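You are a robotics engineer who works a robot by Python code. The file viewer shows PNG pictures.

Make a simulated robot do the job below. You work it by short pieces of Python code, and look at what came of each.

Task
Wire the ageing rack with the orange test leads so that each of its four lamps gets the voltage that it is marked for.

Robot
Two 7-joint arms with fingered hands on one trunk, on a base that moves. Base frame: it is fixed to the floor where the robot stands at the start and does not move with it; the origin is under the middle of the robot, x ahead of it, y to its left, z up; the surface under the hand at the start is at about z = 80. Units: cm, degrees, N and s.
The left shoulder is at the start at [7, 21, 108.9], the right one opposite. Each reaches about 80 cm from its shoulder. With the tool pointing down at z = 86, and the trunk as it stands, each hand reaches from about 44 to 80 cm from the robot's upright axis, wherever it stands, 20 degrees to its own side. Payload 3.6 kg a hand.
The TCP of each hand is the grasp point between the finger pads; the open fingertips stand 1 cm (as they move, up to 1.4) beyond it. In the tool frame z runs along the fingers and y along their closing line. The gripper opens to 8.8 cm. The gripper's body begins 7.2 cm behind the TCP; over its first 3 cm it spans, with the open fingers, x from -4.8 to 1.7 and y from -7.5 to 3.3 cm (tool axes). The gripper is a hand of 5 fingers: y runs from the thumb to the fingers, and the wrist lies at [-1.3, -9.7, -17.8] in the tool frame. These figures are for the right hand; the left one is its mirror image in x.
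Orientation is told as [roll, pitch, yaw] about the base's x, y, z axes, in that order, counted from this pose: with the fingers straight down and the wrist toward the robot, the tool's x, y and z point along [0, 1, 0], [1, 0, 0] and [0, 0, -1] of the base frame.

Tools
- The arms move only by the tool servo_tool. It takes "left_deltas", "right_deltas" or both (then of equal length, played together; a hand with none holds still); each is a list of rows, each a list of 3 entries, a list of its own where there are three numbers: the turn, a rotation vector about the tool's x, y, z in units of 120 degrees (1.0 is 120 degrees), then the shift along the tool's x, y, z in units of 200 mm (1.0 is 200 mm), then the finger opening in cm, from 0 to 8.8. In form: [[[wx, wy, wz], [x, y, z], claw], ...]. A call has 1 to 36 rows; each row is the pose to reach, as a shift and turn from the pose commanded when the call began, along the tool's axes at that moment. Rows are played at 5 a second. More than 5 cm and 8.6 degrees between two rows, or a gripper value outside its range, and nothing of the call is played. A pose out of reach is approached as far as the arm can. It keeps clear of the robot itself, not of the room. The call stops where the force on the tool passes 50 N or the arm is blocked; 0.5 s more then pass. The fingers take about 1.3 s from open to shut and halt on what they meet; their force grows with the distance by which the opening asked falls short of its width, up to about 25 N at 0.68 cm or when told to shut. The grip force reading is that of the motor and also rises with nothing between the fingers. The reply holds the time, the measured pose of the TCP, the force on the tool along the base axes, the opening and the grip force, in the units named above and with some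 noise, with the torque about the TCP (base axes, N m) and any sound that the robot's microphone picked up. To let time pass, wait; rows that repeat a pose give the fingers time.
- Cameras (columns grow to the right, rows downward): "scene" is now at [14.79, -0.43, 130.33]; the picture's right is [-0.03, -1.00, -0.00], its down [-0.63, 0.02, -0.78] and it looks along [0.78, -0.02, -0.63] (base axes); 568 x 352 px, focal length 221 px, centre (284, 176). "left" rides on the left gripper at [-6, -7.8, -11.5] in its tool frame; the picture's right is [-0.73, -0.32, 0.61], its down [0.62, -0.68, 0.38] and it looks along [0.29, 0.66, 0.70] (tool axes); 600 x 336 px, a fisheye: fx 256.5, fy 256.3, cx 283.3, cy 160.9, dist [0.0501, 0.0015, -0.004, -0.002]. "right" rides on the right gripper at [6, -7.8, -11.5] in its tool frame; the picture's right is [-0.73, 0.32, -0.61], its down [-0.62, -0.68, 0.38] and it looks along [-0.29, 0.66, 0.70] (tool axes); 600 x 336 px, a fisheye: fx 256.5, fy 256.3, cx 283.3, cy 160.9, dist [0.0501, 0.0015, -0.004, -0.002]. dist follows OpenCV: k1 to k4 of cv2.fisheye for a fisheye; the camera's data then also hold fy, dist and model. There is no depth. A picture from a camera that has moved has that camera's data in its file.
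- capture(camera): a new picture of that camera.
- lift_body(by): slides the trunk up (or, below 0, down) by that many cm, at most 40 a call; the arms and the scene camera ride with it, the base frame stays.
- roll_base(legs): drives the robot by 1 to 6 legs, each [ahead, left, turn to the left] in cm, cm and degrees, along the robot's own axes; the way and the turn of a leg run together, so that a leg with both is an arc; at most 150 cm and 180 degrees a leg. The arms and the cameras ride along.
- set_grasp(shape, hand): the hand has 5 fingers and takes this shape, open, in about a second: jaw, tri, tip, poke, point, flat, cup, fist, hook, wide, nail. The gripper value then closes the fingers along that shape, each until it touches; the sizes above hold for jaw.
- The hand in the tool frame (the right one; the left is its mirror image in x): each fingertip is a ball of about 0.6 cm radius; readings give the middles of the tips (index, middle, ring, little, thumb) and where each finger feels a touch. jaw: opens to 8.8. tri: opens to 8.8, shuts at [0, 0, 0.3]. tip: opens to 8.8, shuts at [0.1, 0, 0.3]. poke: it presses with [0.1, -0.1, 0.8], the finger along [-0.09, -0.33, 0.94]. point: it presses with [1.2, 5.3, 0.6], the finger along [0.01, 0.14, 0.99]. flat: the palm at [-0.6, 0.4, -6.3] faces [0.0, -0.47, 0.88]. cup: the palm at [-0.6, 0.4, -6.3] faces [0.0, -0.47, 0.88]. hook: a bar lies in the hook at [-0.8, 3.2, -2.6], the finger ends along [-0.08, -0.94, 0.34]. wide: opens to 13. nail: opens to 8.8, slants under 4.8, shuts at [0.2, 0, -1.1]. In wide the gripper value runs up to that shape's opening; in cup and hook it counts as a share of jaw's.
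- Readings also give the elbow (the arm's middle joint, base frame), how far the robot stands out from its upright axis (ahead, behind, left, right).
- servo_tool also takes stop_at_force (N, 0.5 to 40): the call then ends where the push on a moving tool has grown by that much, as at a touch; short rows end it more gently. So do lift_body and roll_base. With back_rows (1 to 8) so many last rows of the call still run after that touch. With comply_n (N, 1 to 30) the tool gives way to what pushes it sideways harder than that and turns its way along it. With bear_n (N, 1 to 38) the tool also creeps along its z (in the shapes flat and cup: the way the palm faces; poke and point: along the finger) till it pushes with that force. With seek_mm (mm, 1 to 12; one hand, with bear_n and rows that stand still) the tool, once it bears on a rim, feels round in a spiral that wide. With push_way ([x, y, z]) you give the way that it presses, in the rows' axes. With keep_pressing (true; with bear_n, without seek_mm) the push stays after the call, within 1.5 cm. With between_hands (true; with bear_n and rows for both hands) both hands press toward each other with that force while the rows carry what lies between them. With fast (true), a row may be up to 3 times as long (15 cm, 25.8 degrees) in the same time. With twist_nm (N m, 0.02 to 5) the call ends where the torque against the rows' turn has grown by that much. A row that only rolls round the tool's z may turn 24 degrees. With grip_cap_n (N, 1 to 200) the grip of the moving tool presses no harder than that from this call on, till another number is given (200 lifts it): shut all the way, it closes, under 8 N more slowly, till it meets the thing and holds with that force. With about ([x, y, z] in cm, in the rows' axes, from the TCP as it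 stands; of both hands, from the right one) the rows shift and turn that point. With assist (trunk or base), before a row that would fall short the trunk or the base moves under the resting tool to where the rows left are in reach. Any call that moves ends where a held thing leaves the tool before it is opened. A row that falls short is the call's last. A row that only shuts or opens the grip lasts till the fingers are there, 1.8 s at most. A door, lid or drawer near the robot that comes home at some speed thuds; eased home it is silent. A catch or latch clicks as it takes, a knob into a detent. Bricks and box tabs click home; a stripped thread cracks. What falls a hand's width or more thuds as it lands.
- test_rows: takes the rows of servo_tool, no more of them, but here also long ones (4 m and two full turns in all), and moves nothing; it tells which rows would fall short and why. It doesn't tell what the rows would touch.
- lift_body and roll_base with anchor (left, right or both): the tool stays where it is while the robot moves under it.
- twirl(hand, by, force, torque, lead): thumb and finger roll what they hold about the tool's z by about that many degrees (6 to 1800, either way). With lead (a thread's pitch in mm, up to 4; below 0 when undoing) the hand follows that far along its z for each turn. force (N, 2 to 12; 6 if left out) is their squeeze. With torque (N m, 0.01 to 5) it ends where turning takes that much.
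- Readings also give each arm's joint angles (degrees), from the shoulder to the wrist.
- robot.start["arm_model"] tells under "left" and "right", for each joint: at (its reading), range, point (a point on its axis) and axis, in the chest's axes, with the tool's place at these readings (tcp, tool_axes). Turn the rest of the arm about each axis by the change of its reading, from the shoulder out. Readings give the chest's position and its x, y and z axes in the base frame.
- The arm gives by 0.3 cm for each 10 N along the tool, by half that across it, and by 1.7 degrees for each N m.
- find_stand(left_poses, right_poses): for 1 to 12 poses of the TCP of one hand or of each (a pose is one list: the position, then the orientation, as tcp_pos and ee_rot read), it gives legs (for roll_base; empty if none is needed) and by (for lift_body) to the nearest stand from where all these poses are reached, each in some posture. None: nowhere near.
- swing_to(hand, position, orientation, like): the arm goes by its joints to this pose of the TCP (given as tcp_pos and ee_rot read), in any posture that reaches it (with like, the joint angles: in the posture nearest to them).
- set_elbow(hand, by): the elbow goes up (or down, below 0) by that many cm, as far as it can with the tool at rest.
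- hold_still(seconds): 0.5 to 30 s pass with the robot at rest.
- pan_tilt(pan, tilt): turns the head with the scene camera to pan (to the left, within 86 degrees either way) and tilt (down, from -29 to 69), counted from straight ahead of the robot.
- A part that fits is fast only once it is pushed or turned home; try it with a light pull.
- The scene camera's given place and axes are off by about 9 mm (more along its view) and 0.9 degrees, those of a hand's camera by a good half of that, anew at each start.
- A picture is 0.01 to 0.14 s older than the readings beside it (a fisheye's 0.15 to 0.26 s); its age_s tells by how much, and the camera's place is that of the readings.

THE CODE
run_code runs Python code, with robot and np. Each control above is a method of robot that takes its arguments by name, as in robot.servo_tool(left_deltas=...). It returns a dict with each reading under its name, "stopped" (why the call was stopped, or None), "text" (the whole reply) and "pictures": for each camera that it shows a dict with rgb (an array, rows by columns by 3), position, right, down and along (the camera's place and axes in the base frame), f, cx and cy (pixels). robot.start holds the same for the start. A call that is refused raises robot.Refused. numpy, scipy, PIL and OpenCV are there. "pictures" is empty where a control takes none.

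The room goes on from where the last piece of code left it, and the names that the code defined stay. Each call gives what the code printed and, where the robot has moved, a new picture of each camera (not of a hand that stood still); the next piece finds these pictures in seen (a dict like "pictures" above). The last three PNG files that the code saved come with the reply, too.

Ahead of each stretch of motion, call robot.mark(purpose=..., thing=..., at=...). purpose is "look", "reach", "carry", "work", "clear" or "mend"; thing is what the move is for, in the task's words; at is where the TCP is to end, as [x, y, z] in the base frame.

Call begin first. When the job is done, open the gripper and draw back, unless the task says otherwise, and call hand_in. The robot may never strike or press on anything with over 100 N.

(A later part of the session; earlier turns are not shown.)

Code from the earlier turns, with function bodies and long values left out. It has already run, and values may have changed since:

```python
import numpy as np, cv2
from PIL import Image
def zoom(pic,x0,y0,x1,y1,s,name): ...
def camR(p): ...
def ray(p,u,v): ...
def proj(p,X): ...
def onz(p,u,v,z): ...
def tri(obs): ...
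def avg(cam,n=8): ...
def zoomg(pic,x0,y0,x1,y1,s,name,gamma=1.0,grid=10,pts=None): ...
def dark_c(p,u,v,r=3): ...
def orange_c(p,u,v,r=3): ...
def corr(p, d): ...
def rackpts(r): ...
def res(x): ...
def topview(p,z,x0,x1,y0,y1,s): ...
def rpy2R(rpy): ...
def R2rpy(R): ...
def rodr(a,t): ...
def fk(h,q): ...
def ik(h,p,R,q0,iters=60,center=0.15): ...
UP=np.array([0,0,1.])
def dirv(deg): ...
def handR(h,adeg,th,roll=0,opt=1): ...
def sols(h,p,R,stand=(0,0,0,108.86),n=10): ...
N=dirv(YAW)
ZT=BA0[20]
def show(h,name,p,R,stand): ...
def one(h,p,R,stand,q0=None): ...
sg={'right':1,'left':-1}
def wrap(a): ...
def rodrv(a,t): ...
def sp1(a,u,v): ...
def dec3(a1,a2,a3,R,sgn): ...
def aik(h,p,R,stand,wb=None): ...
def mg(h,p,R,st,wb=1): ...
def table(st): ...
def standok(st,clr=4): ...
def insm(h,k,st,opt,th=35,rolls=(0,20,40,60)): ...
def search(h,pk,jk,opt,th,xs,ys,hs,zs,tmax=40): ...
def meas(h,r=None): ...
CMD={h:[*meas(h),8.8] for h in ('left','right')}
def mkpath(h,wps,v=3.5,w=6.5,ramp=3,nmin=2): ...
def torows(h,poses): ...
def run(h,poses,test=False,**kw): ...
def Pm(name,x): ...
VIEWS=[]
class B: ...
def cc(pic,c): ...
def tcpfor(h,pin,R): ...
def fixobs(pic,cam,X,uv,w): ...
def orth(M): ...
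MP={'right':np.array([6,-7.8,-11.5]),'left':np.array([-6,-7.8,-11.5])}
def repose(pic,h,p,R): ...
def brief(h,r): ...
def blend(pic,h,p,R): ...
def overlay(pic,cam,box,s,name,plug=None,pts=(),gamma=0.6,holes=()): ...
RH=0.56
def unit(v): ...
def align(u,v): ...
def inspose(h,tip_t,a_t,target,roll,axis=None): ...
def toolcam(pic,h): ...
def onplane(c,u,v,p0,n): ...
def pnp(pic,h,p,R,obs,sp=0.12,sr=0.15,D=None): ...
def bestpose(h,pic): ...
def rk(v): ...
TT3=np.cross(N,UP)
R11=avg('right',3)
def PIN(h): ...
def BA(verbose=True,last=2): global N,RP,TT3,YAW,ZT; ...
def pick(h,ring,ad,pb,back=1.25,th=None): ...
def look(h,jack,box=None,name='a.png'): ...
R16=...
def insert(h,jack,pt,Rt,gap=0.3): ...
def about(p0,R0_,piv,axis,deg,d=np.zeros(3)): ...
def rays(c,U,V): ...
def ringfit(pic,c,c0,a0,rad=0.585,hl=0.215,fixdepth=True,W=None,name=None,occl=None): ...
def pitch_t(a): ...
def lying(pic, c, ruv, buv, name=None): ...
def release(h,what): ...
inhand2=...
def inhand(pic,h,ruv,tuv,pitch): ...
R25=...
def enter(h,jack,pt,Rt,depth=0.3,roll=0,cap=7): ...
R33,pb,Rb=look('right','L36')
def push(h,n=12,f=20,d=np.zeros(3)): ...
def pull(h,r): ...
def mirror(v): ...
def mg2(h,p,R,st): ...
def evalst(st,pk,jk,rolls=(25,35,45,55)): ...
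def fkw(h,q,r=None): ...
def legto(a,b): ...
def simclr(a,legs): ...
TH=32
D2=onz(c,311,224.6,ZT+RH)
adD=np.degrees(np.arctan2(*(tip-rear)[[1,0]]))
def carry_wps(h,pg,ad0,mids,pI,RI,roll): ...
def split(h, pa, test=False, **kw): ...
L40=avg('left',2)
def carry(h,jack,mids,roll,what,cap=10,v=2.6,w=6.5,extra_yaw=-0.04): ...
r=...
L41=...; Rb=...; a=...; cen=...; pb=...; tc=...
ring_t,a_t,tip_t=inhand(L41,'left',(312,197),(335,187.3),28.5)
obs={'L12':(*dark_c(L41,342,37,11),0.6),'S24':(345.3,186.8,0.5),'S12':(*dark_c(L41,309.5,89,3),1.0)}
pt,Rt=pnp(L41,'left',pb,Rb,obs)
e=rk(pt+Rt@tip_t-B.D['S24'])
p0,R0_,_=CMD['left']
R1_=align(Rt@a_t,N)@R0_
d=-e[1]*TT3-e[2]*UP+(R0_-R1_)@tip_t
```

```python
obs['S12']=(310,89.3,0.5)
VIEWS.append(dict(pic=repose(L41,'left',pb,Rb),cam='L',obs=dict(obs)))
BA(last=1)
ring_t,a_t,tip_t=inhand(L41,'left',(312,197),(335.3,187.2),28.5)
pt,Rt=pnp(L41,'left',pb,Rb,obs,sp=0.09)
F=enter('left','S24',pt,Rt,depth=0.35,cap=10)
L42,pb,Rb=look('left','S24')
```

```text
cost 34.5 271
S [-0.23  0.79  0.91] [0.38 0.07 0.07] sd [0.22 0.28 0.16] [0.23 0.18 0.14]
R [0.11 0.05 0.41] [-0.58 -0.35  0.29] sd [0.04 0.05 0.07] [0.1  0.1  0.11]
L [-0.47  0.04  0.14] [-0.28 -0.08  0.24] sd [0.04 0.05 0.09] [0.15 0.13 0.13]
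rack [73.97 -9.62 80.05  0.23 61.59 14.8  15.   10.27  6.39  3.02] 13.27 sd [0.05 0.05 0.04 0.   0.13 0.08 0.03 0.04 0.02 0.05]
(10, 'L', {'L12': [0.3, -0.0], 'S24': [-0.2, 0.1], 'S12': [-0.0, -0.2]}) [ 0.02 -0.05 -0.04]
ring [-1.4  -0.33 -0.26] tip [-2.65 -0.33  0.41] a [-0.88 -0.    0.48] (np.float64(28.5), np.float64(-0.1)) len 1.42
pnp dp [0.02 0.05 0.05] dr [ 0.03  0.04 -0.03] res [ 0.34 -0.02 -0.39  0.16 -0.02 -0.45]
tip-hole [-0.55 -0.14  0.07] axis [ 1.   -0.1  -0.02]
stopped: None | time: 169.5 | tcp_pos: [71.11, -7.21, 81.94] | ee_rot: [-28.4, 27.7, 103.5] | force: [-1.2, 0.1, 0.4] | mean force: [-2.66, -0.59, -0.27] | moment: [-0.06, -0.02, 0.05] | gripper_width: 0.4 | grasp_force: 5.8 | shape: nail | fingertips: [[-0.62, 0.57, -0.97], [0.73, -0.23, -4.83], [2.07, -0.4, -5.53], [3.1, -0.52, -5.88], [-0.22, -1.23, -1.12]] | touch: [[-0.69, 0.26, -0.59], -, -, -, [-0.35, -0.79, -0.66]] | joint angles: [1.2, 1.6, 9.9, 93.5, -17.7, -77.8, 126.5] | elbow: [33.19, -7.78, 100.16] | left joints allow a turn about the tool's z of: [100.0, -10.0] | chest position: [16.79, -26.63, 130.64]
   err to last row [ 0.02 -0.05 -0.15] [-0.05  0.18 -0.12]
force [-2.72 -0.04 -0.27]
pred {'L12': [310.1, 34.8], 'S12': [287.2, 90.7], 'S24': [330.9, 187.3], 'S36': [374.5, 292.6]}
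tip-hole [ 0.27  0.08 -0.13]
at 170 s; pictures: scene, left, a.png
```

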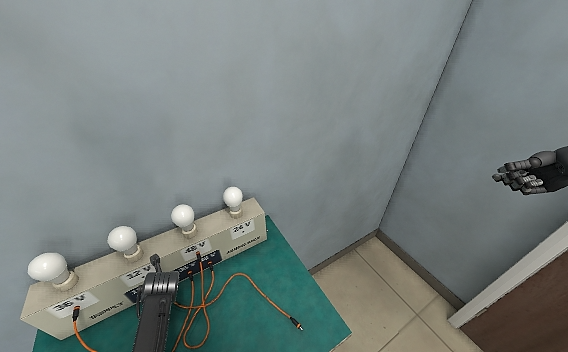

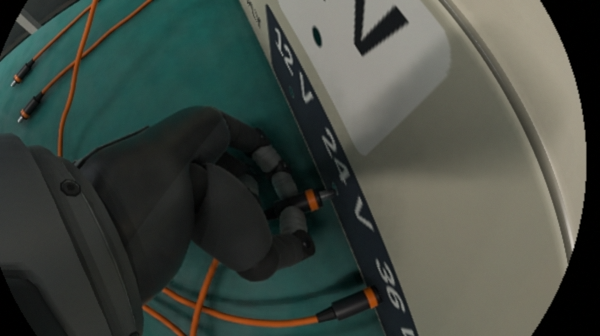

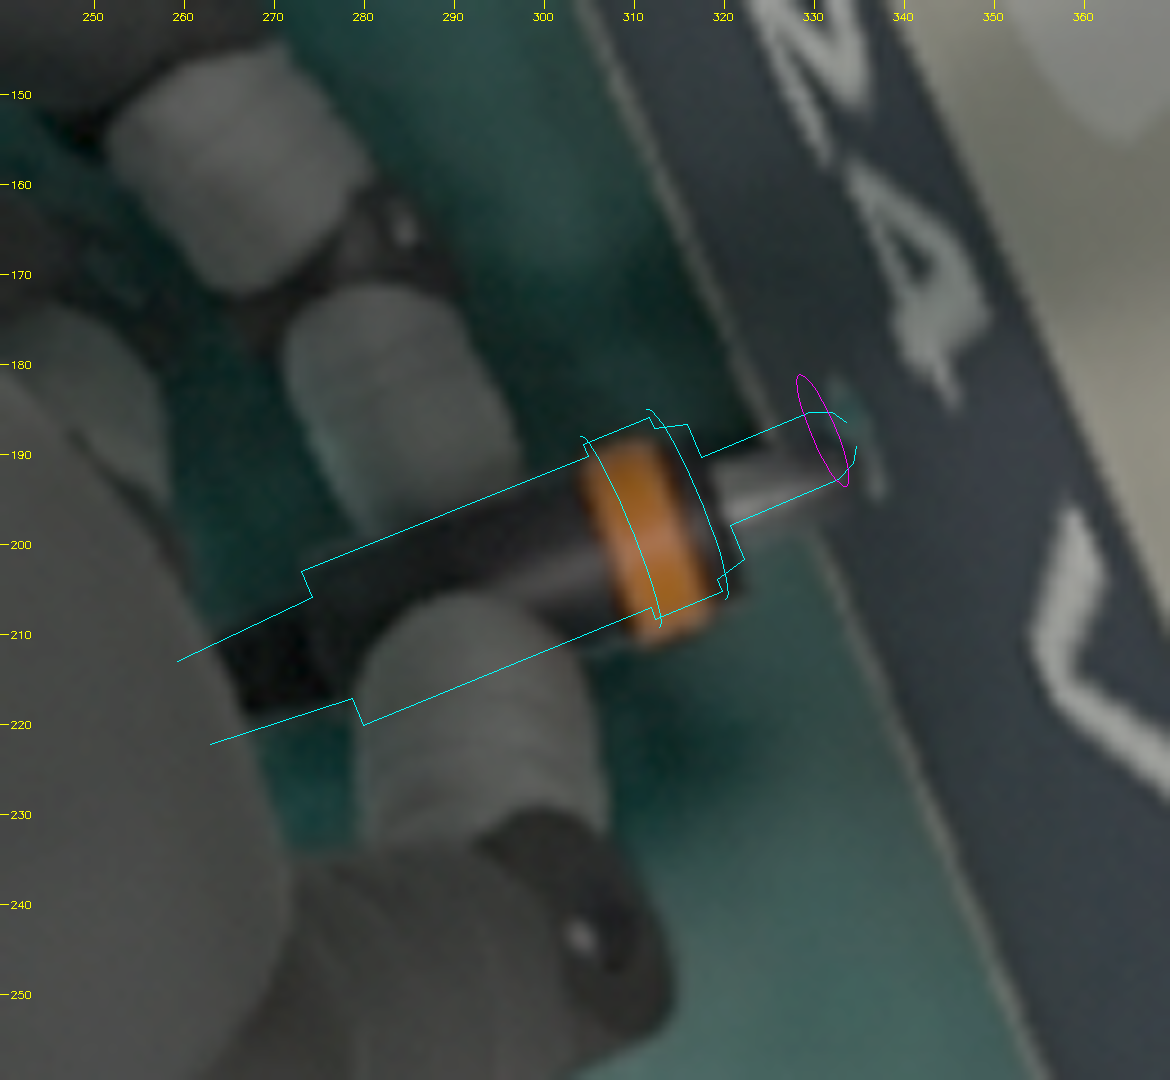

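```python
p0,R0_,_=CMD['left']
robot.mark(purpose='mend',thing='plug on the rim of the 24 V supply jack',at=(p0-0.4*N).round(1).tolist())
r=run('left',[(p0-0.25*N,R0_,0)]+[(p0-0.42*N-0.05*TT3,R0_,0)]*3,grip_cap_n=7)
L43,pb,Rb=look('left','S24'); cen,a,tc=inhand2(L43,'left')
zoomg(L43,270,10,400,120,8,'b.png',0.5,10)
```

```text
stopped: None | time: 170.5 | tcp_pos: [70.71, -7.07, 81.99] | ee_rot: [-28.4, 27.7, 103.5] | force: [-0.6, 0.2, 0.3] | mean force: [-0.04, 0.17, -0.18] | moment: [-0.01, -0.02, 0.03] | gripper_width: 0.48 | grasp_force: 3.5 | shape: nail | fingertips: [[-0.36, 0.53, -0.95], [0.72, -0.26, -4.58], [2.08, -0.54, -5.21], [2.98, -0.54, -5.61], [-0.35, -1.31, -1.14]] | touch: [[-0.04, 0.17, -0.57], -, -, -, [-0.25, -0.8, -0.71]] | joint angles: [0.6, 1.4, 9.9, 94.3, -17.8, -77.9, 126.4] | elbow: [32.36, -7.6, 100.27] | left joints allow a turn about the tool's z of: [100.0, -10.0] | chest position: [16.83, -26.65, 130.64]
   err to last row [ 0.04  0.14 -0.1 ] [-0.05  0.18 -0.12]
pred {'L12': [322.2, 33.9], 'S12': [293.7, 90.0], 'S24': [338.0, 186.3], 'S36': [381.4, 291.1]}
tip-hole [-0.12 -0.02 -0.14]
ring [-1.4  -0.34 -0.19] pitch,yaw (np.float64(23.5), np.float64(1.4)) {'r': np.float64(0.545), 'hl': np.float64(0.207), 'blur': np.float64(1.25), 'rms': 1.0} [312.7 197.6]
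at 171 s; pictures: scene, left, a.png, b.png
```

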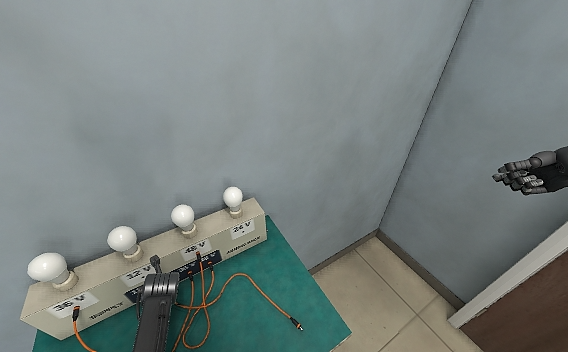

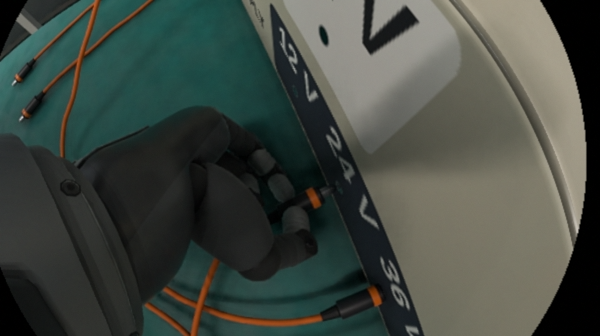

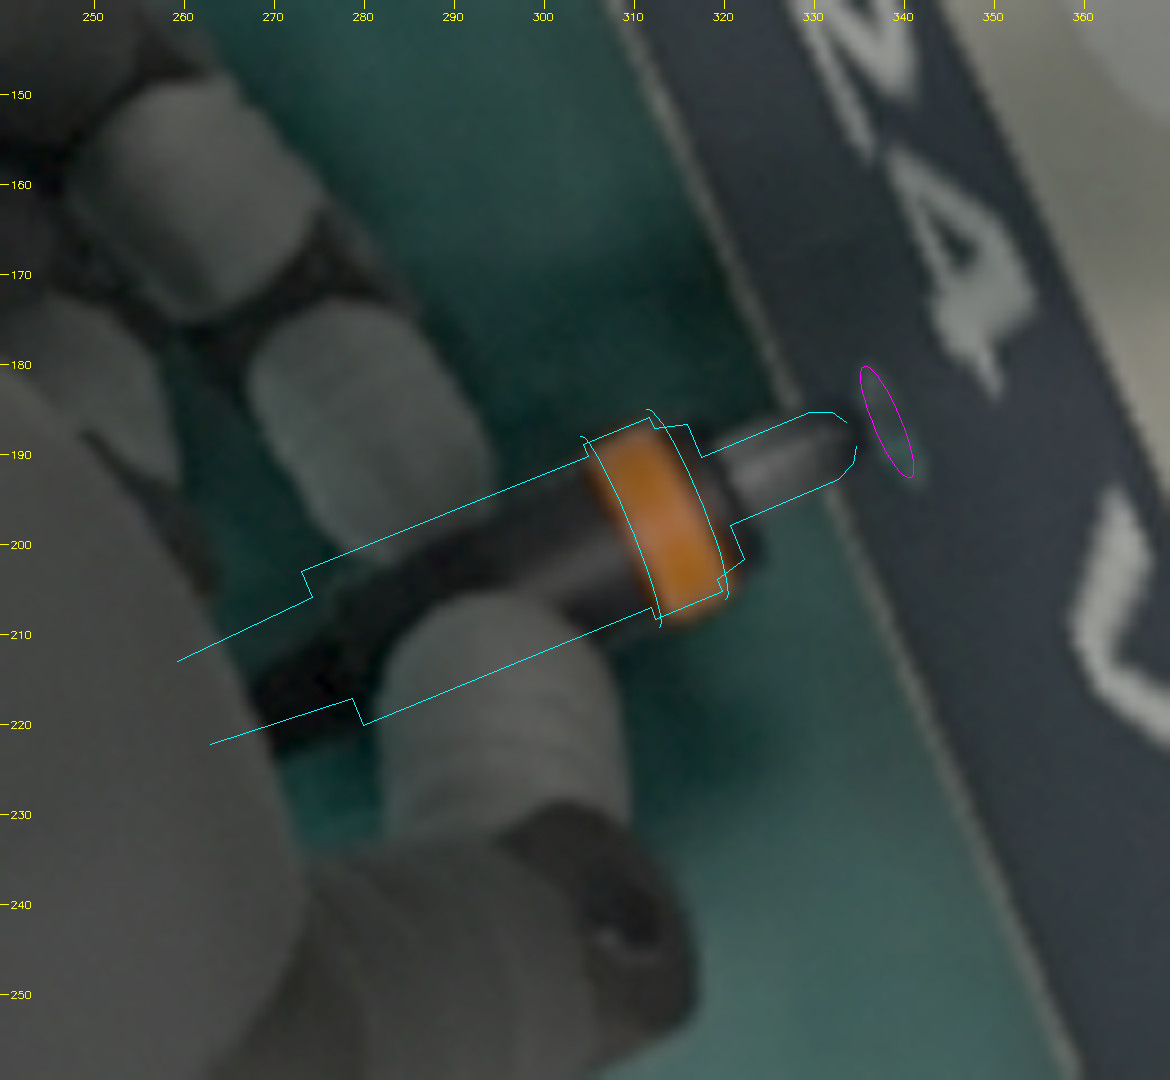

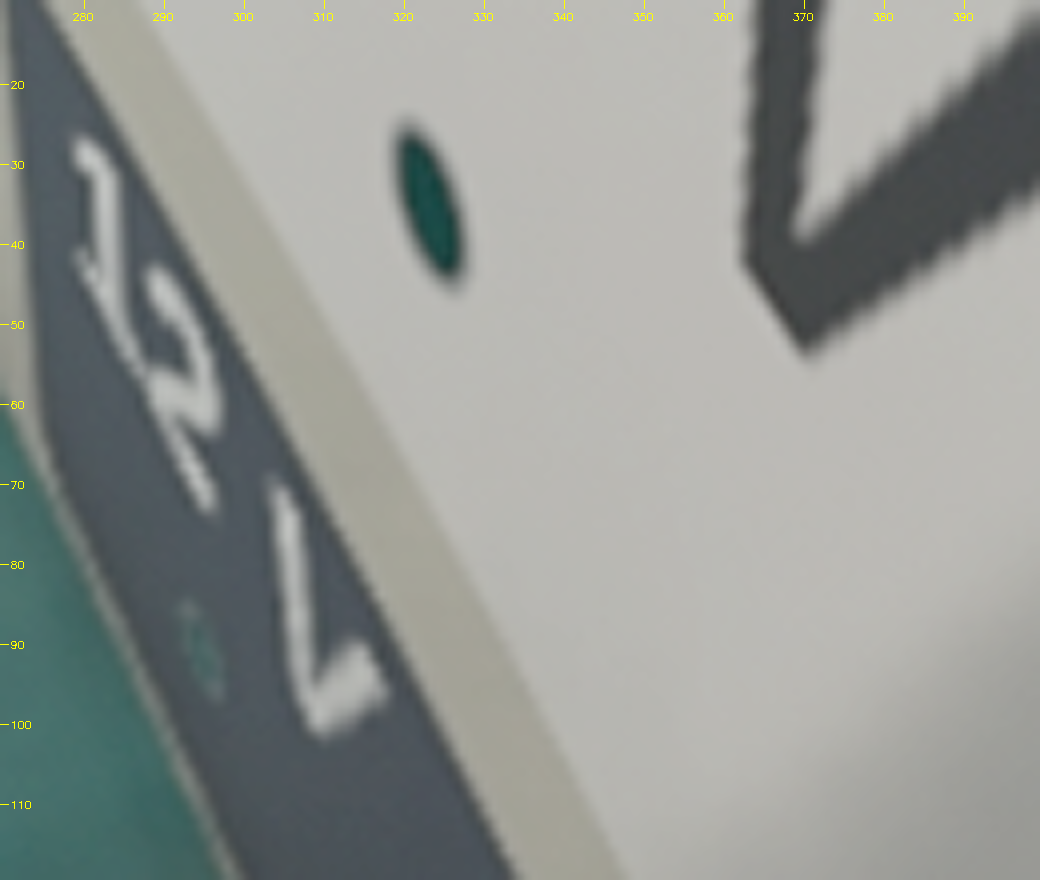

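```python
L44=avg('left',8)
def crop(pic,box,s,g,gain=1):
    x0,y0,x1,y1=box; a=np.clip(pic['f32'][y0:y1,x0:x1]/255*gain,0,1)**g
    return cv2.resize((a*255).astype(np.uint8),None,fx=s,fy=s,interpolation=cv2.INTER_CUBIC)
bx=(255,160,345,240)
Image.fromarray(np.vstack([np.hstack([crop(L40,bx,8,.6),crop(L41,bx,8,.55,2.2)]),np.hstack([crop(L42,bx,8,.55,2.2),crop(L44,bx,8,.55,2.2)])])).save('a.png')
```

```text
at 171 s; pictures: a.png
```

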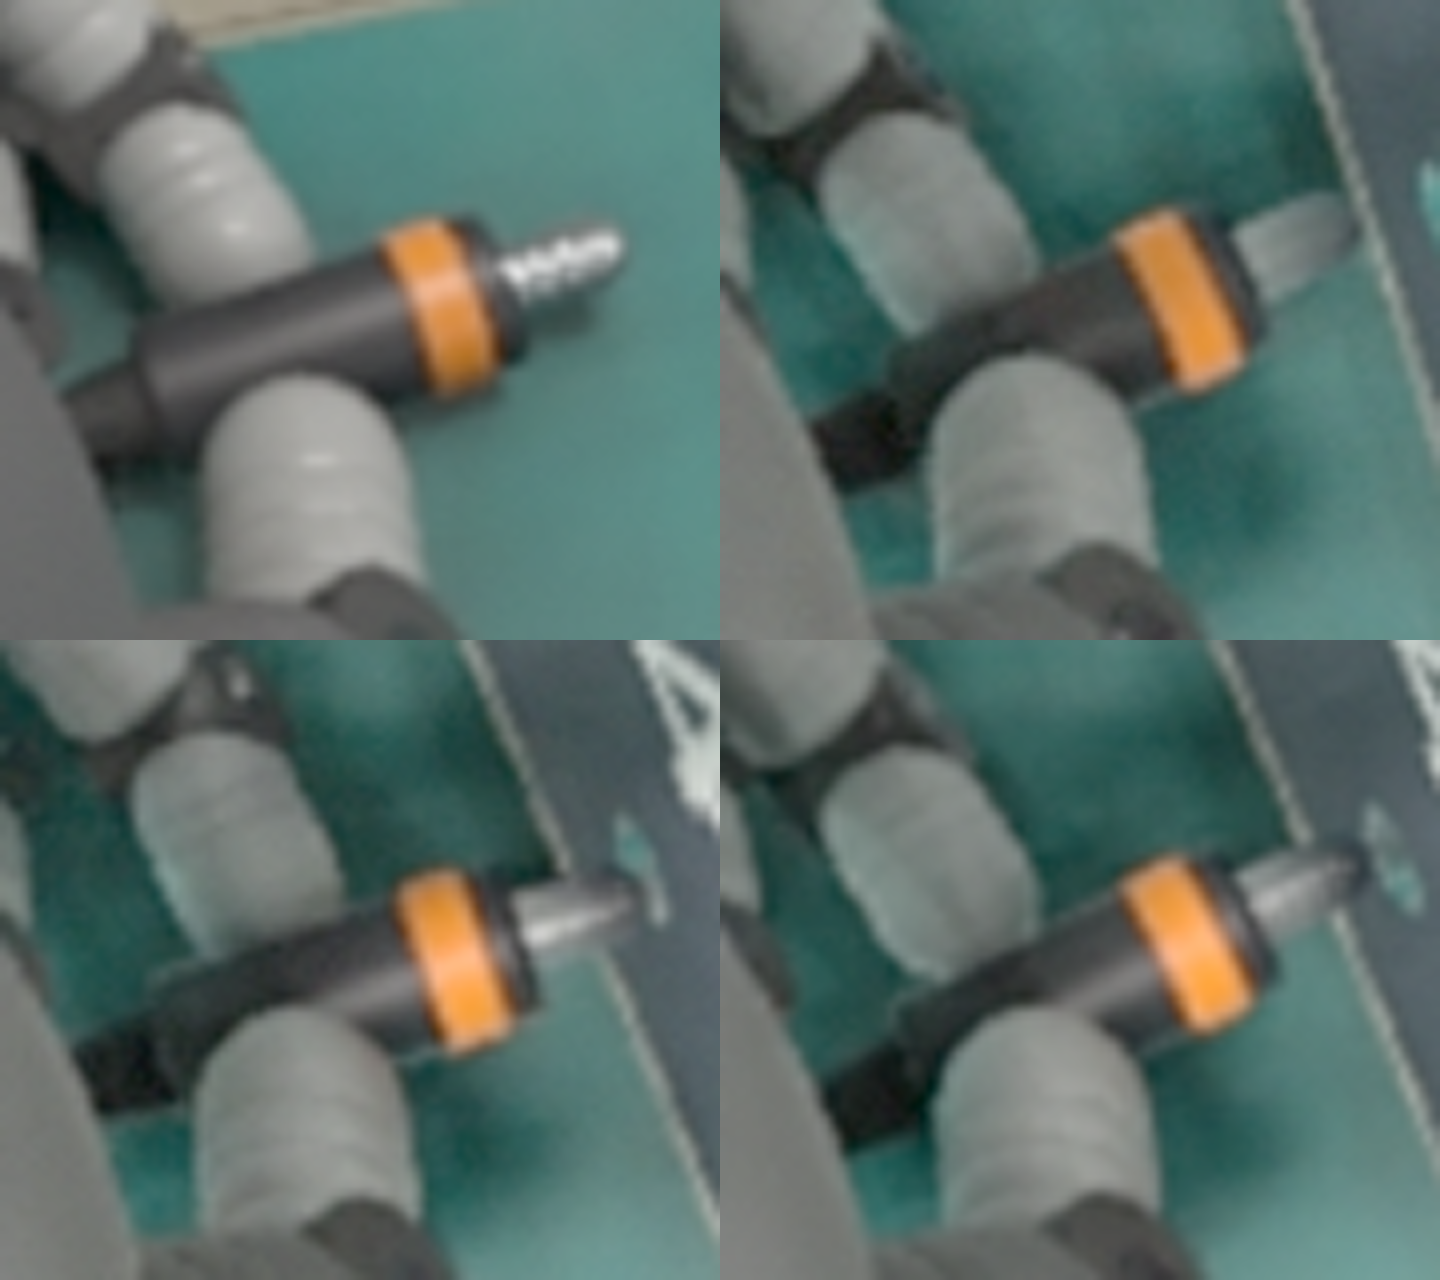

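```python
def inhand3(pic,h,ruv,tuv,pitch,ymid=-0.29):
    tc=toolcam(pic,h); s=sg[h]; pr=np.radians(pitch); nrm=np.array([-np.sin(pr)*s,0,np.cos(pr)]); ax=np.array([np.cos(pr)*s,0,np.sin(pr)])
    pl0=np.array([0.25*s,-.28,-.95])
    def f(dz):
        pl=pl0+dz*nrm; rg=onplane(tc,*ruv,pl,nrm); tp=onplane(tc,*tuv,pl,nrm); a=unit(tp-rg)
        pin=rg-a*((rg-pl0)@ax)/(a@ax); return rg,a,pin,tp
    y0=f(0)[2][1]; y1=f(0.3)[2][1]; dz=0.3*(ymid-y0)/(y1-y0); rg,a,pin,tp=f(dz)
    print('dz %.2f'%dz,'pinch',pin,'ring',rg,'a',pitch_t(a),'len',np.linalg.norm(tp-rg).round(2)); return rg,a,rg+1.42*a
for nm,pic,hh,ruv,tuv,pi in (('R11',R11,'right',(267,199),(243.2,190),31.5),('R16',R16,'right',(267,198),(242.6,189.2),29),('R25',R25,'right',(262.8,199.2),(237.3,192),30.6),('R33',R33,'right',(267.2,199.8),(241.2,193),28.7),('L40',L40,'left',(309,197.7),(333.5,189.3),30.5),('L41',L41,'left',(312,197),(335.3,187.2),28.5)):
    print(nm,end=' '); inhand3(pic,hh,ruv,tuv,pi)
cen,a,tc=inhand2(L44,'left')
obs={'L12':(*dark_c(L44,323,35,11),0.5),'S24':(338.8,187.2,0.5),'S12':(294.8,90.8,0.5)}
pt,Rt=pnp(L44,'left',pb,Rb,obs,sp=0.09)
for pi in (22,24.5,27):
    ring_t,a_t,tip_t=inhand3(L44,'left',(313,197.6),(335.3,186.9),pi); print('   tip-hole',rk(pt+Rt@tip_t-B.D['S24']),'axis',rk(Rt@a_t))
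zoomg(L44,295,165,355,220,18,'a.png',0.45,5)
```

```text
R11 dz 0.15 pinch [ 0.17 -0.29 -0.82] ring [ 1.12 -0.29 -0.23] a (np.float64(31.5), np.float64(0.2)) len 1.41
R16 dz 0.03 pinch [ 0.24 -0.29 -0.93] ring [ 1.21 -0.34 -0.39] a (np.float64(29.0), np.float64(-2.4)) len 1.41
R25 dz 0.10 pinch [ 0.2  -0.29 -0.86] ring [ 1.32 -0.43 -0.2 ] a (np.float64(30.6), np.float64(-6.3)) len 1.44
R33 dz 0.01 pinch [ 0.25 -0.29 -0.94] ring [ 1.18 -0.45 -0.44] a (np.float64(28.7), np.float64(-8.7)) len 1.43
L40 dz -0.09 pinch [-0.3  -0.29 -1.03] ring [-1.3  -0.36 -0.44] a (np.float64(30.5), np.float64(-3.3)) len 1.44
L41 dz 0.11 pinch [-0.2  -0.29 -0.85] ring [-1.38 -0.29 -0.21] a (np.float64(28.5), np.float64(-0.1)) len 1.42
ring [-1.4  -0.34 -0.19] pitch,yaw (np.float64(23.3), np.float64(1.5)) {'r': np.float64(0.546), 'hl': np.float64(0.207), 'blur': np.float64(1.24), 'rms': 1.0} [312.7  197.58]
pnp dp [-0.04  0.05  0.02] dr [0.01 0.04 0.02] res [ 0.27  0.   -0.09 -0.11 -0.56 -0.07]
dz 0.35 pinch [-0.12 -0.29 -0.63] ring [-1.39 -0.31 -0.12] a (np.float64(22.0), np.float64(-0.7)) len 1.37
   tip-hole [-0.1 -0.1 -0.1] axis [ 0.99 -0.05  0.11]
dz 0.35 pinch [-0.11 -0.29 -0.64] ring [-1.37 -0.27 -0.06] a (np.float64(24.5), np.float64(0.7)) len 1.39
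   tip-hole [-0.09 -0.1  -0.24] axis [ 1.   -0.05  0.06]
dz 0.35 pinch [-0.09 -0.29 -0.64] ring [-1.35 -0.24 -0.  ] a (np.float64(27.0), np.float64(2.2)) len 1.41
   tip-hole [-0.08 -0.11 -0.39] axis [ 1.   -0.05  0.  ]
at 171 s; pictures: a.png
```

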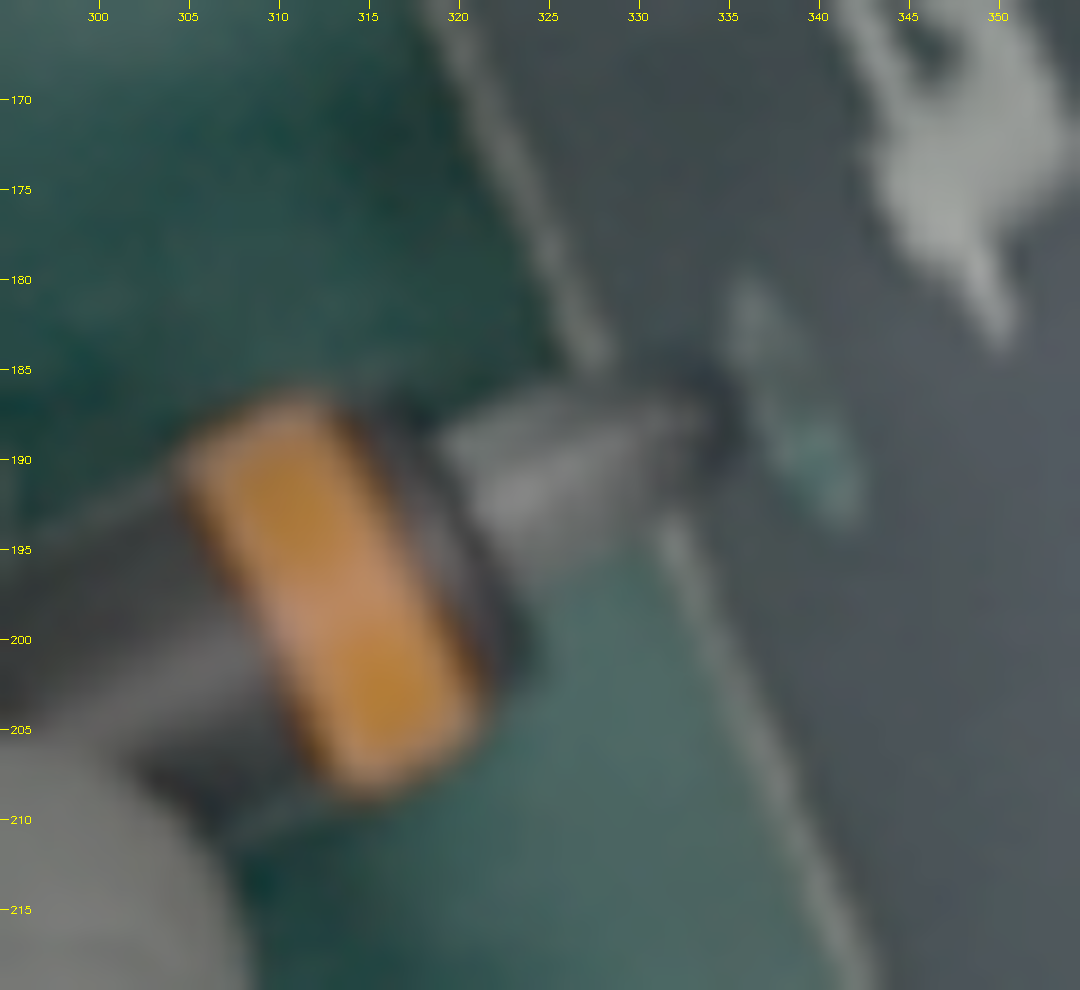

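```python
ring_t,a_t,tip_t=inhand3(L44,'left',(313,197.6),(335.6,187.2),25)
e=rk(pt+Rt@tip_t-B.D['S24']); print(e)
p0,R0_,_=CMD['left']; d=-e[1]*TT3-e[2]*UP
robot.mark(purpose='work',thing='plug into the 24 V supply jack',at=(p0+d+1.2*N).round(1).tolist())
r=run('left',[(p0+d-0.05*N,R0_,0),(p0+d,R0_,0)]+[(p0+d+(x-e[0])*N,R0_,0) for x in (0.05,0.2,0.35,0.35,0.35)],grip_cap_n=10)
print(rk(np.array(r['left_mean force'])))
L45,pb,Rb=look('left','S24'); cen,a,tc=inhand2(L45,'left'); zoomg(L45,280,165,355,225,15,'b.png',0.45,5)
```

```text
dz 0.30 pinch [-0.12 -0.29 -0.68] ring [-1.38 -0.29 -0.09] a (np.float64(25.0), np.float64(-0.0)) len 1.4
[-0.09 -0.08 -0.21]
stopped: None | time: 172.4 | tcp_pos: [71.02, -7.23, 82.01] | ee_rot: [-28.5, 27.8, 103.6] | force: [-2.8, 0.4, -0.8] | mean force: [-2.7, -1.04, 0.31] | moment: [-0.03, 0.0, -0.01] | gripper_width: 0.43 | grasp_force: 9.7 | shape: nail | fingertips: [[-0.37, 0.7, -0.99], [0.67, -0.23, -4.86], [2.05, -0.35, -5.55], [3.08, -0.51, -5.82], [-0.15, -1.22, -1.14]] | touch: [[-0.25, 0.32, -0.48], -, -, -, [-0.04, -0.75, -0.56]] | joint angles: [1.0, 2.4, 9.1, 93.9, -17.1, -78.5, 127.1] | elbow: [33.02, -7.32, 100.03] | left joints allow a turn about the tool's z of: [100.0, -10.0] | chest position: [16.74, -26.56, 130.77]
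   err to last row [-0.1  -0.05 -0.28] [-0.13  0.07  0.02]
[-2.87  0.39  0.31]
pred {'L12': [313.3, 37.3], 'S12': [289.1, 91.6], 'S24': [332.3, 187.2], 'S36': [375.3, 291.4]}
tip-hole [ 0.21  0.06 -0.07]
ring [-1.23 -0.55 -0.3 ] pitch,yaw (np.float64(26.2), np.float64(-3.9)) {'r': np.float64(0.543), 'hl': np.float64(0.202), 'blur': np.float64(1.26), 'rms': 0.9} [310.77 201.84]
at 173 s; pictures: scene, a.png, b.png
```

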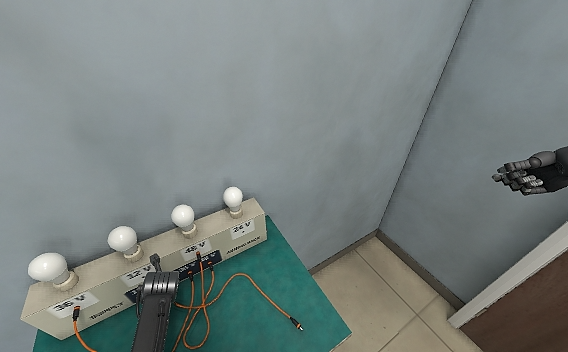

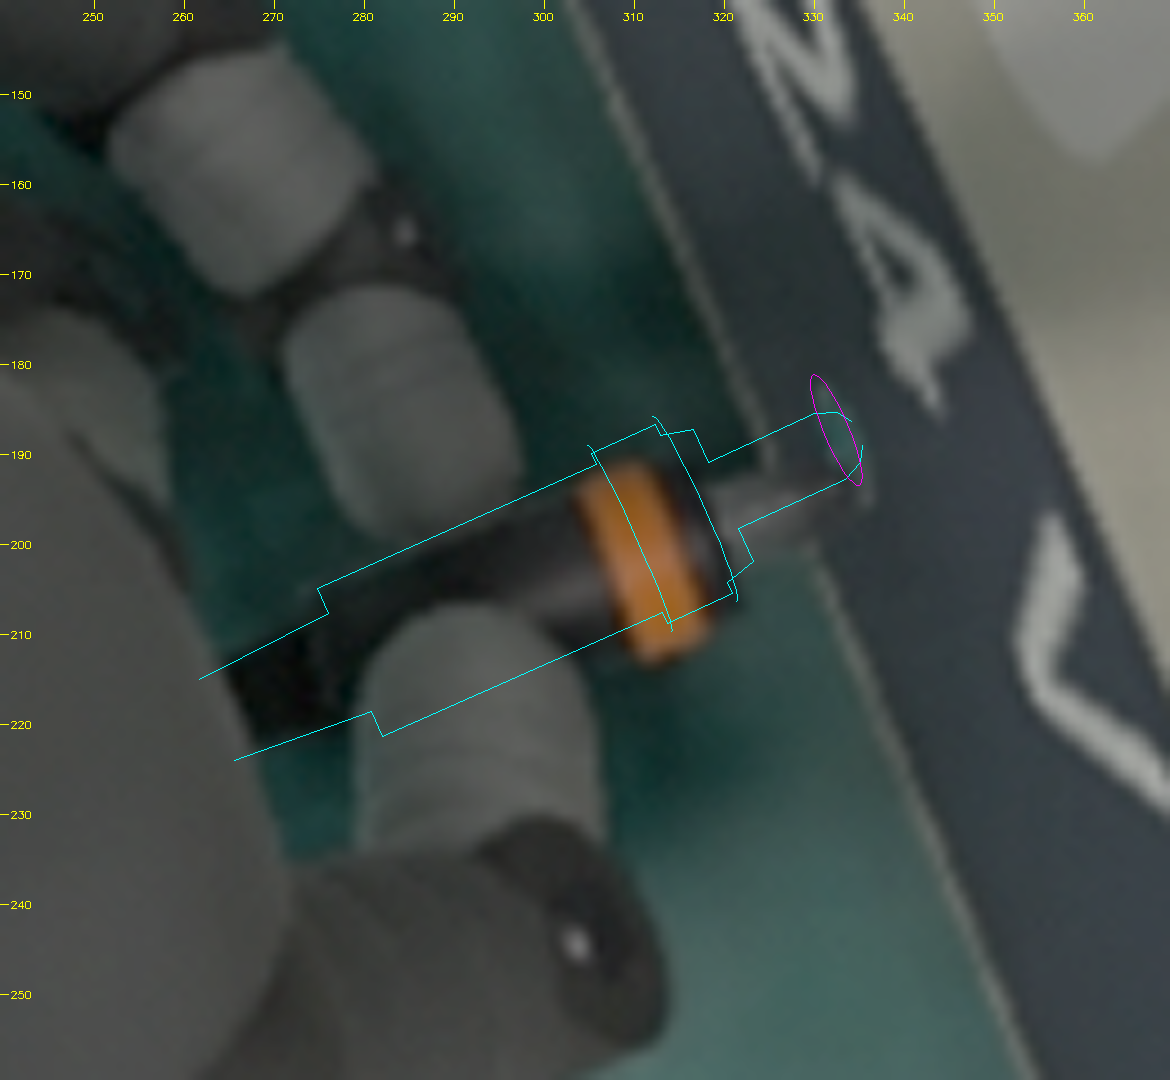

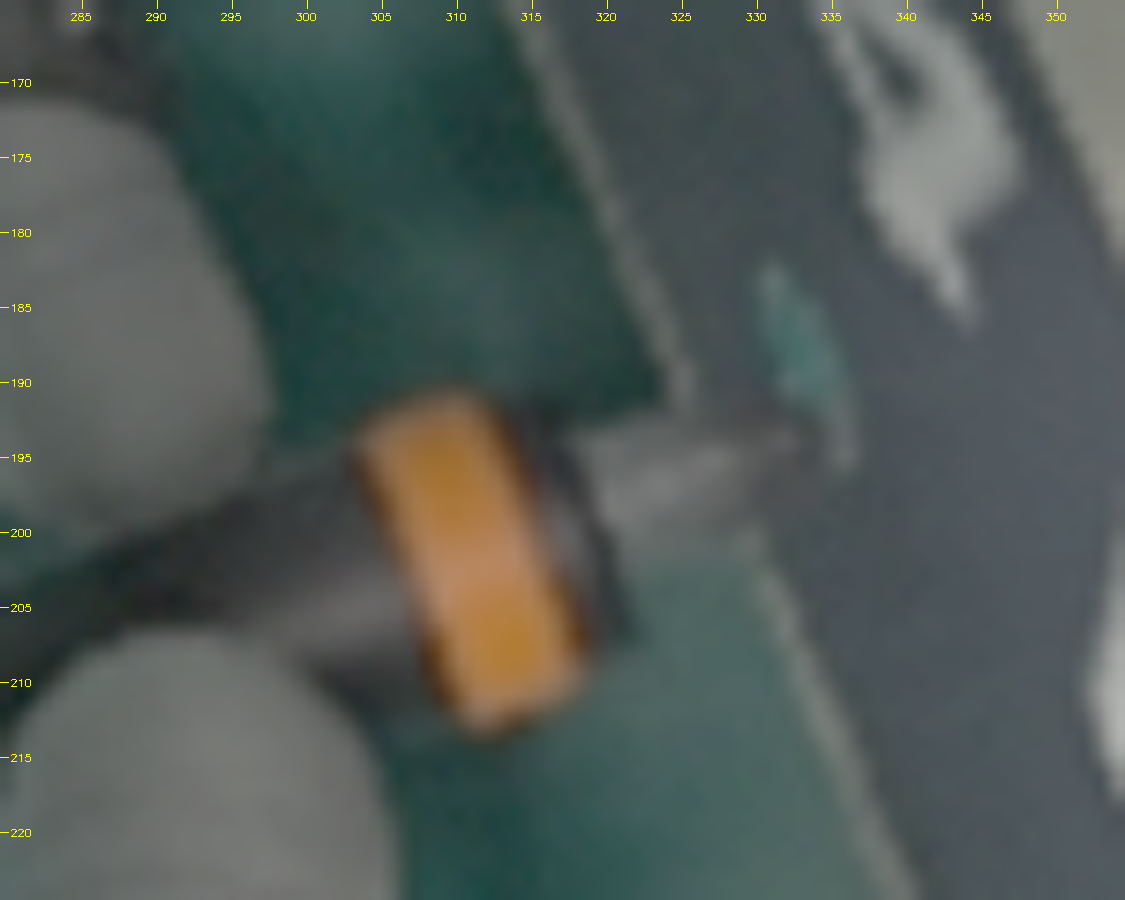

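```python
obs={'L12':(*dark_c(L45,314,38,11),0.5),'S24':(333.5,188.8,0.5)}
pt,Rt=pnp(L45,'left',pb,Rb,obs,sp=0.09); print(pt,CMD['left'][0])
p0,R0_,_=CMD['left']
for ad in (8,0,-8,-15):
    Rg=handR('left',ad,32); pin=B.D['S24']-5.5*N-0.3*TT3; pin[2]=ZT+1.25
    tp=tcpfor('left',pin,Rg)
    pa=mkpath('left',[(p0-1.0*N,R0_,0),(tp+[0,0,0.8],Rg,0),(tp,Rg,0),(tp-[0,0,0.8],Rg,0)],v=1.0,w=4,ramp=2)
    t=robot.test_rows(left_deltas=torows('left',pa)); print(ad,len(pa),t['text'].split('\n')[0], rk(tp+Rg@MP['left']-B.D['L48']))
```

```text
pnp dp [-0.05  0.09  0.09] dr [-0.02  0.02 -0.01] res [ 0.15 -0.36 -0.47  0.17]
[70.92 -7.17 82.23] [71.12 -7.18 82.29]
8 11 every row is in reach [-6.82 -3.38  2.83]
0 12 every row is in reach [-7.87 -3.64  2.83]
-8 13 every row is in reach [-8.87 -4.04  2.83]
-15 14 every row is in reach [-9.69 -4.5   2.83]
at 173 s; pictures: scene
```

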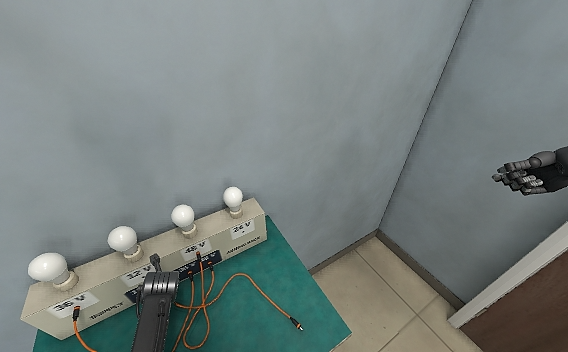

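```python
Rg=handR('left',6,32); pin=B.D['S24']-5.3*N-0.3*TT3; pin[2]=ZT+1.2; tp=tcpfor('left',pin,Rg)
robot.mark(purpose='mend',thing='plug of the 24 V lead, pinched too shallow',at=tp.round(1).tolist())
pa=mkpath('left',[(p0-1.0*N,R0_,0),(tp+[0,0,0.9],Rg,0),(tp,Rg,0)],v=1.0,w=4,ramp=2)
r=run('left',pa,grip_cap_n=7)
if not r['stopped']:
    down=(Rg.T@[0,0,-1.]).tolist()
    r=run('left',[(tp,Rg,1.9)]*5,bear_n=3,push_way=down)
L46=avg('left',3); pb,Rb=bestpose('left',L46); cen,a,tc=inhand2(L46,'left'); overlay(L46,tc,(240,140,370,260),9,'a.png',(cen,a),gamma=0.5)
```

```text
stopped: None | time: 176.2 | tcp_pos: [68.52, -7.29, 80.1] | ee_rot: [-31.9, 0.3, 96.2] | force: [-1.0, -0.8, 4.5] | moment: [0.02, 0.0, 0.03] | gripper_width: 0.51 | grasp_force: 5.5 | shape: nail | fingertips: [[-0.32, 0.73, -1.03], [0.67, -0.23, -4.62], [2.1, -0.53, -5.21], [2.99, -0.65, -5.62], [-0.37, -1.26, -1.16]] | touch: [[-0.18, 0.29, -0.56], -, -, -, [0.02, -0.78, -0.65]] | joint angles: [-0.6, -0.4, -1.6, 85.4, -47.5, -78.1, 132.2] | elbow: [31.56, -8.96, 100.33] | left joints allow a turn about the tool's z of: [360.0, -20.0] | chest position: [16.74, -26.57, 130.75]
   err to last row [ 0.13  0.01 -0.07] [-0.31  0.07  0.2 ]
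stopped: None | time: 178.8 | tcp_pos: [68.48, -7.27, 79.63] | ee_rot: [-31.9, 0.3, 96.2] | force: [0.2, 0.5, 3.8] | mean force: [-0.04, 0.07, 0.44] | moment: [0.04, 0.02, 0.0] | gripper_width: 1.96 | grasp_force: 0.1 | shape: nail | fingertips: [[-0.17, 1.58, -1.11], [0.78, -0.3, -4.02], [2.15, -0.64, -4.59], [3.01, -0.71, -5.23], [-0.24, -1.63, -1.1]] | touch: [[0.26, 1.2, -0.49], -, -, -, [0.24, -1.46, -0.43]] | joint angles: [-0.4, -0.4, -1.6, 84.5, -47.6, -77.5, 132.7] | elbow: [31.64, -8.84, 100.13] | left joints allow a turn about the tool's z of: [360.0, -20.0] | chest position: [16.76, -26.58, 130.75]
   err to last row [ 0.09  0.03 -0.54] [-0.31  0.07  0.2 ]
ring [-1.04  0.29 -0.31] pitch,yaw (np.float64(32.3), np.float64(15.7)) {'r': np.float64(0.532), 'hl': np.float64(0.209), 'blur': np.float64(1.23), 'rms': 1.4} [302.41 192.21]
at 179 s; pictures: scene, left, a.png
```

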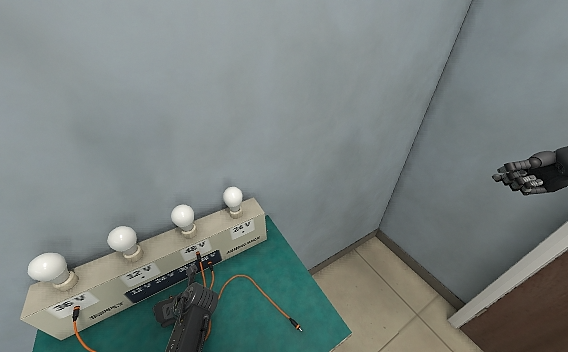

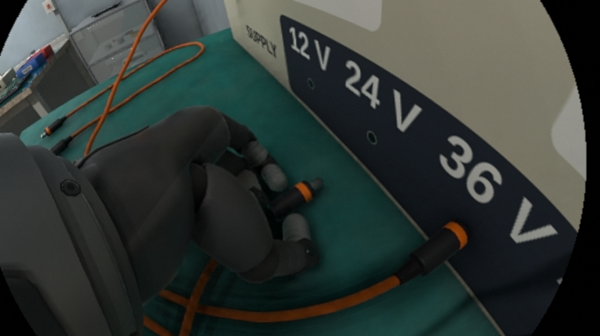

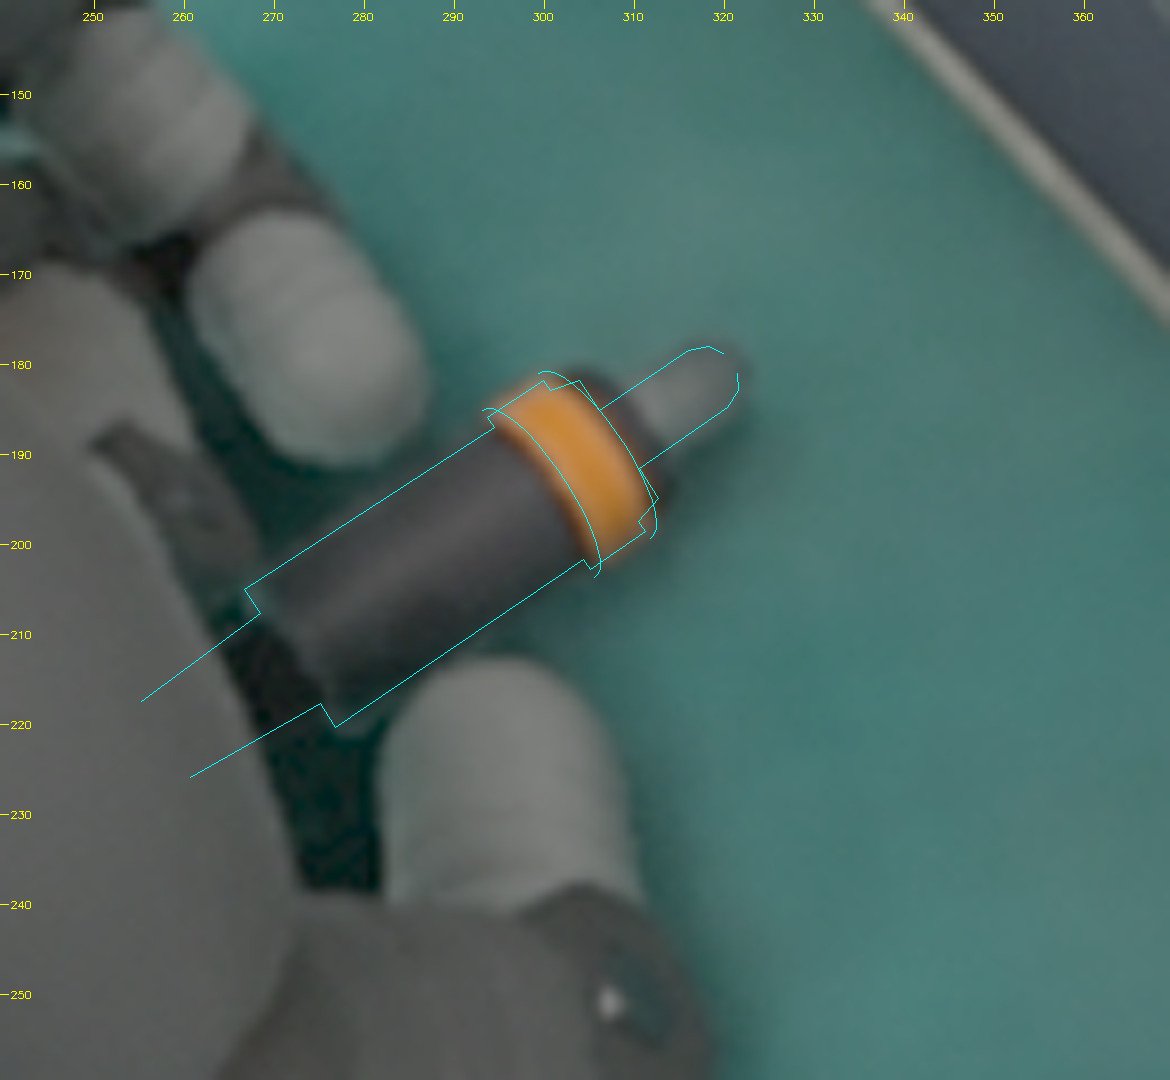

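```python
c=cc(repose(L46,'left',pb,Rb),'L')
obs={k:(*dark_c(L46,*proj(c,B.D[k]),3),0.5) for k in ('S12','S24')}; print(obs,[proj(c,B.D[k]) for k in obs])
zoomg(L46,295,65,395,155,9,'b.png',0.45,10,[o[:2] for o in obs.values()])
ring=onz(c,302.6,192,ZT+RH); tip=onz(c,322.3,179.3,ZT+RH); rear=onz(c,271.5,212.8,ZT+.52); ad=np.degrees(np.arctan2(*(tip-rear)[[1,0]])); print(ring,ad,np.linalg.norm(tip-ring))
p0,R0_,_=CMD['left']
for use in (ad,ad-4,ad-8):
    Rg=handR('left',use,32); g=ring-1.2*dirv(ad); tp=tcpfor('left',np.r_[g[:2],0],Rg); tp[2]=p0[2]+0.15; tp[:2]+=(p0-pb)[:2]
    pa=mkpath('left',[(tp,Rg,1.9)],v=0.5,w=5,ramp=1,nmin=3)
    t=robot.test_rows(left_deltas=torows('left',pa)); print(use,tp-p0,t['text'].split('\n')[0])
    if 'short' not in t['text']: break
if 'short' not in t['text']:
    run('left',pa)
    down=(Rg.T@[0,0,-1.]).tolist()
    r=run('left',[(tp,Rg,1.9)]*3+[(tp,Rg,0.0)]*4,bear_n=4,push_way=down,grip_cap_n=5)
    L47=avg('left',3); cen,a,tc=inhand2(L47,'left'); overlay(L47,tc,(240,140,370,260),9,'a.png',(cen,a),gamma=0.5)
```

```text
{'S12': (np.float64(310.30297605728344), np.float64(83.59700156634592), 0.5), 'S24': (np.float64(371.21197364651965), np.float64(137.07103981667143), 0.5)} [array([309.6 ,  82.36]), array([371.11, 136.83])]
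[69.15 -7.02 80.61] 20.70944131765571 1.4002653550658684
20.70944131765571 [-0.11  0.09  0.15] every row is in reach
stopped: None | time: 180.0 | tcp_pos: [68.32, -7.17, 79.69] | ee_rot: [-32.1, 0.0, 110.3] | force: [-0.6, -0.6, -0.1] | moment: [0.0, -0.03, -0.01] | gripper_width: 1.96 | grasp_force: 0.0 | shape: nail | fingertips: [[-0.17, 1.58, -1.11], [0.78, -0.3, -4.02], [2.15, -0.64, -4.59], [3.01, -0.71, -5.23], [-0.12, -1.52, -1.15]] | touch: [-, -, -, -, [0.29, -1.84, -0.53]] | joint angles: [6.3, -9.7, 8.6, 77.2, -58.5, -80.9, 138.6] | elbow: [33.79, -14.51, 100.9] | left joints allow a turn about the tool's z of: [220.0, 0.0] | chest position: [16.78, -26.64, 130.72]
   err to last row [-0.05  0.01 -0.09] [ 0.04 -0.09 -0.41]
stopped: None | time: 182.2 | tcp_pos: [68.33, -7.04, 79.6] | ee_rot: [-32.1, 0.0, 110.3] | force: [0.5, 0.2, 2.6] | mean force: [0.25, 0.19, 2.45] | moment: [0.03, 0.0, -0.02] | gripper_width: 1.0 | grasp_force: 5.1 | shape: nail | fingertips: [[-0.24, 0.83, -1.06], [0.82, -0.3, -4.46], [2.05, -0.66, -5.01], [2.93, -0.67, -5.58], [-0.34, -1.19, -1.29]] | touch: [[-0.21, 0.7, -0.96], -, -, -, [-0.09, -0.9, -1.07]] | joint angles: [6.4, -9.7, 8.6, 76.7, -58.5, -80.7, 138.9] | elbow: [33.79, -14.51, 100.9] | left joints allow a turn about the tool's z of: [220.0, 0.0] | chest position: [16.74, -26.65, 130.72]
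   err to last row [-0.04  0.14 -0.18] [ 0.04 -0.09 -0.41]
ring [-1.05  0.21 -0.35] pitch,yaw (np.float64(28.5), np.float64(6.4)) {'r': np.float64(0.622), 'hl': np.float64(0.203), 'blur': np.float64(1.25), 'rms': 2.1} [302.79 192.9 ]
at 182 s; pictures: scene, left, b.png, a.png
```

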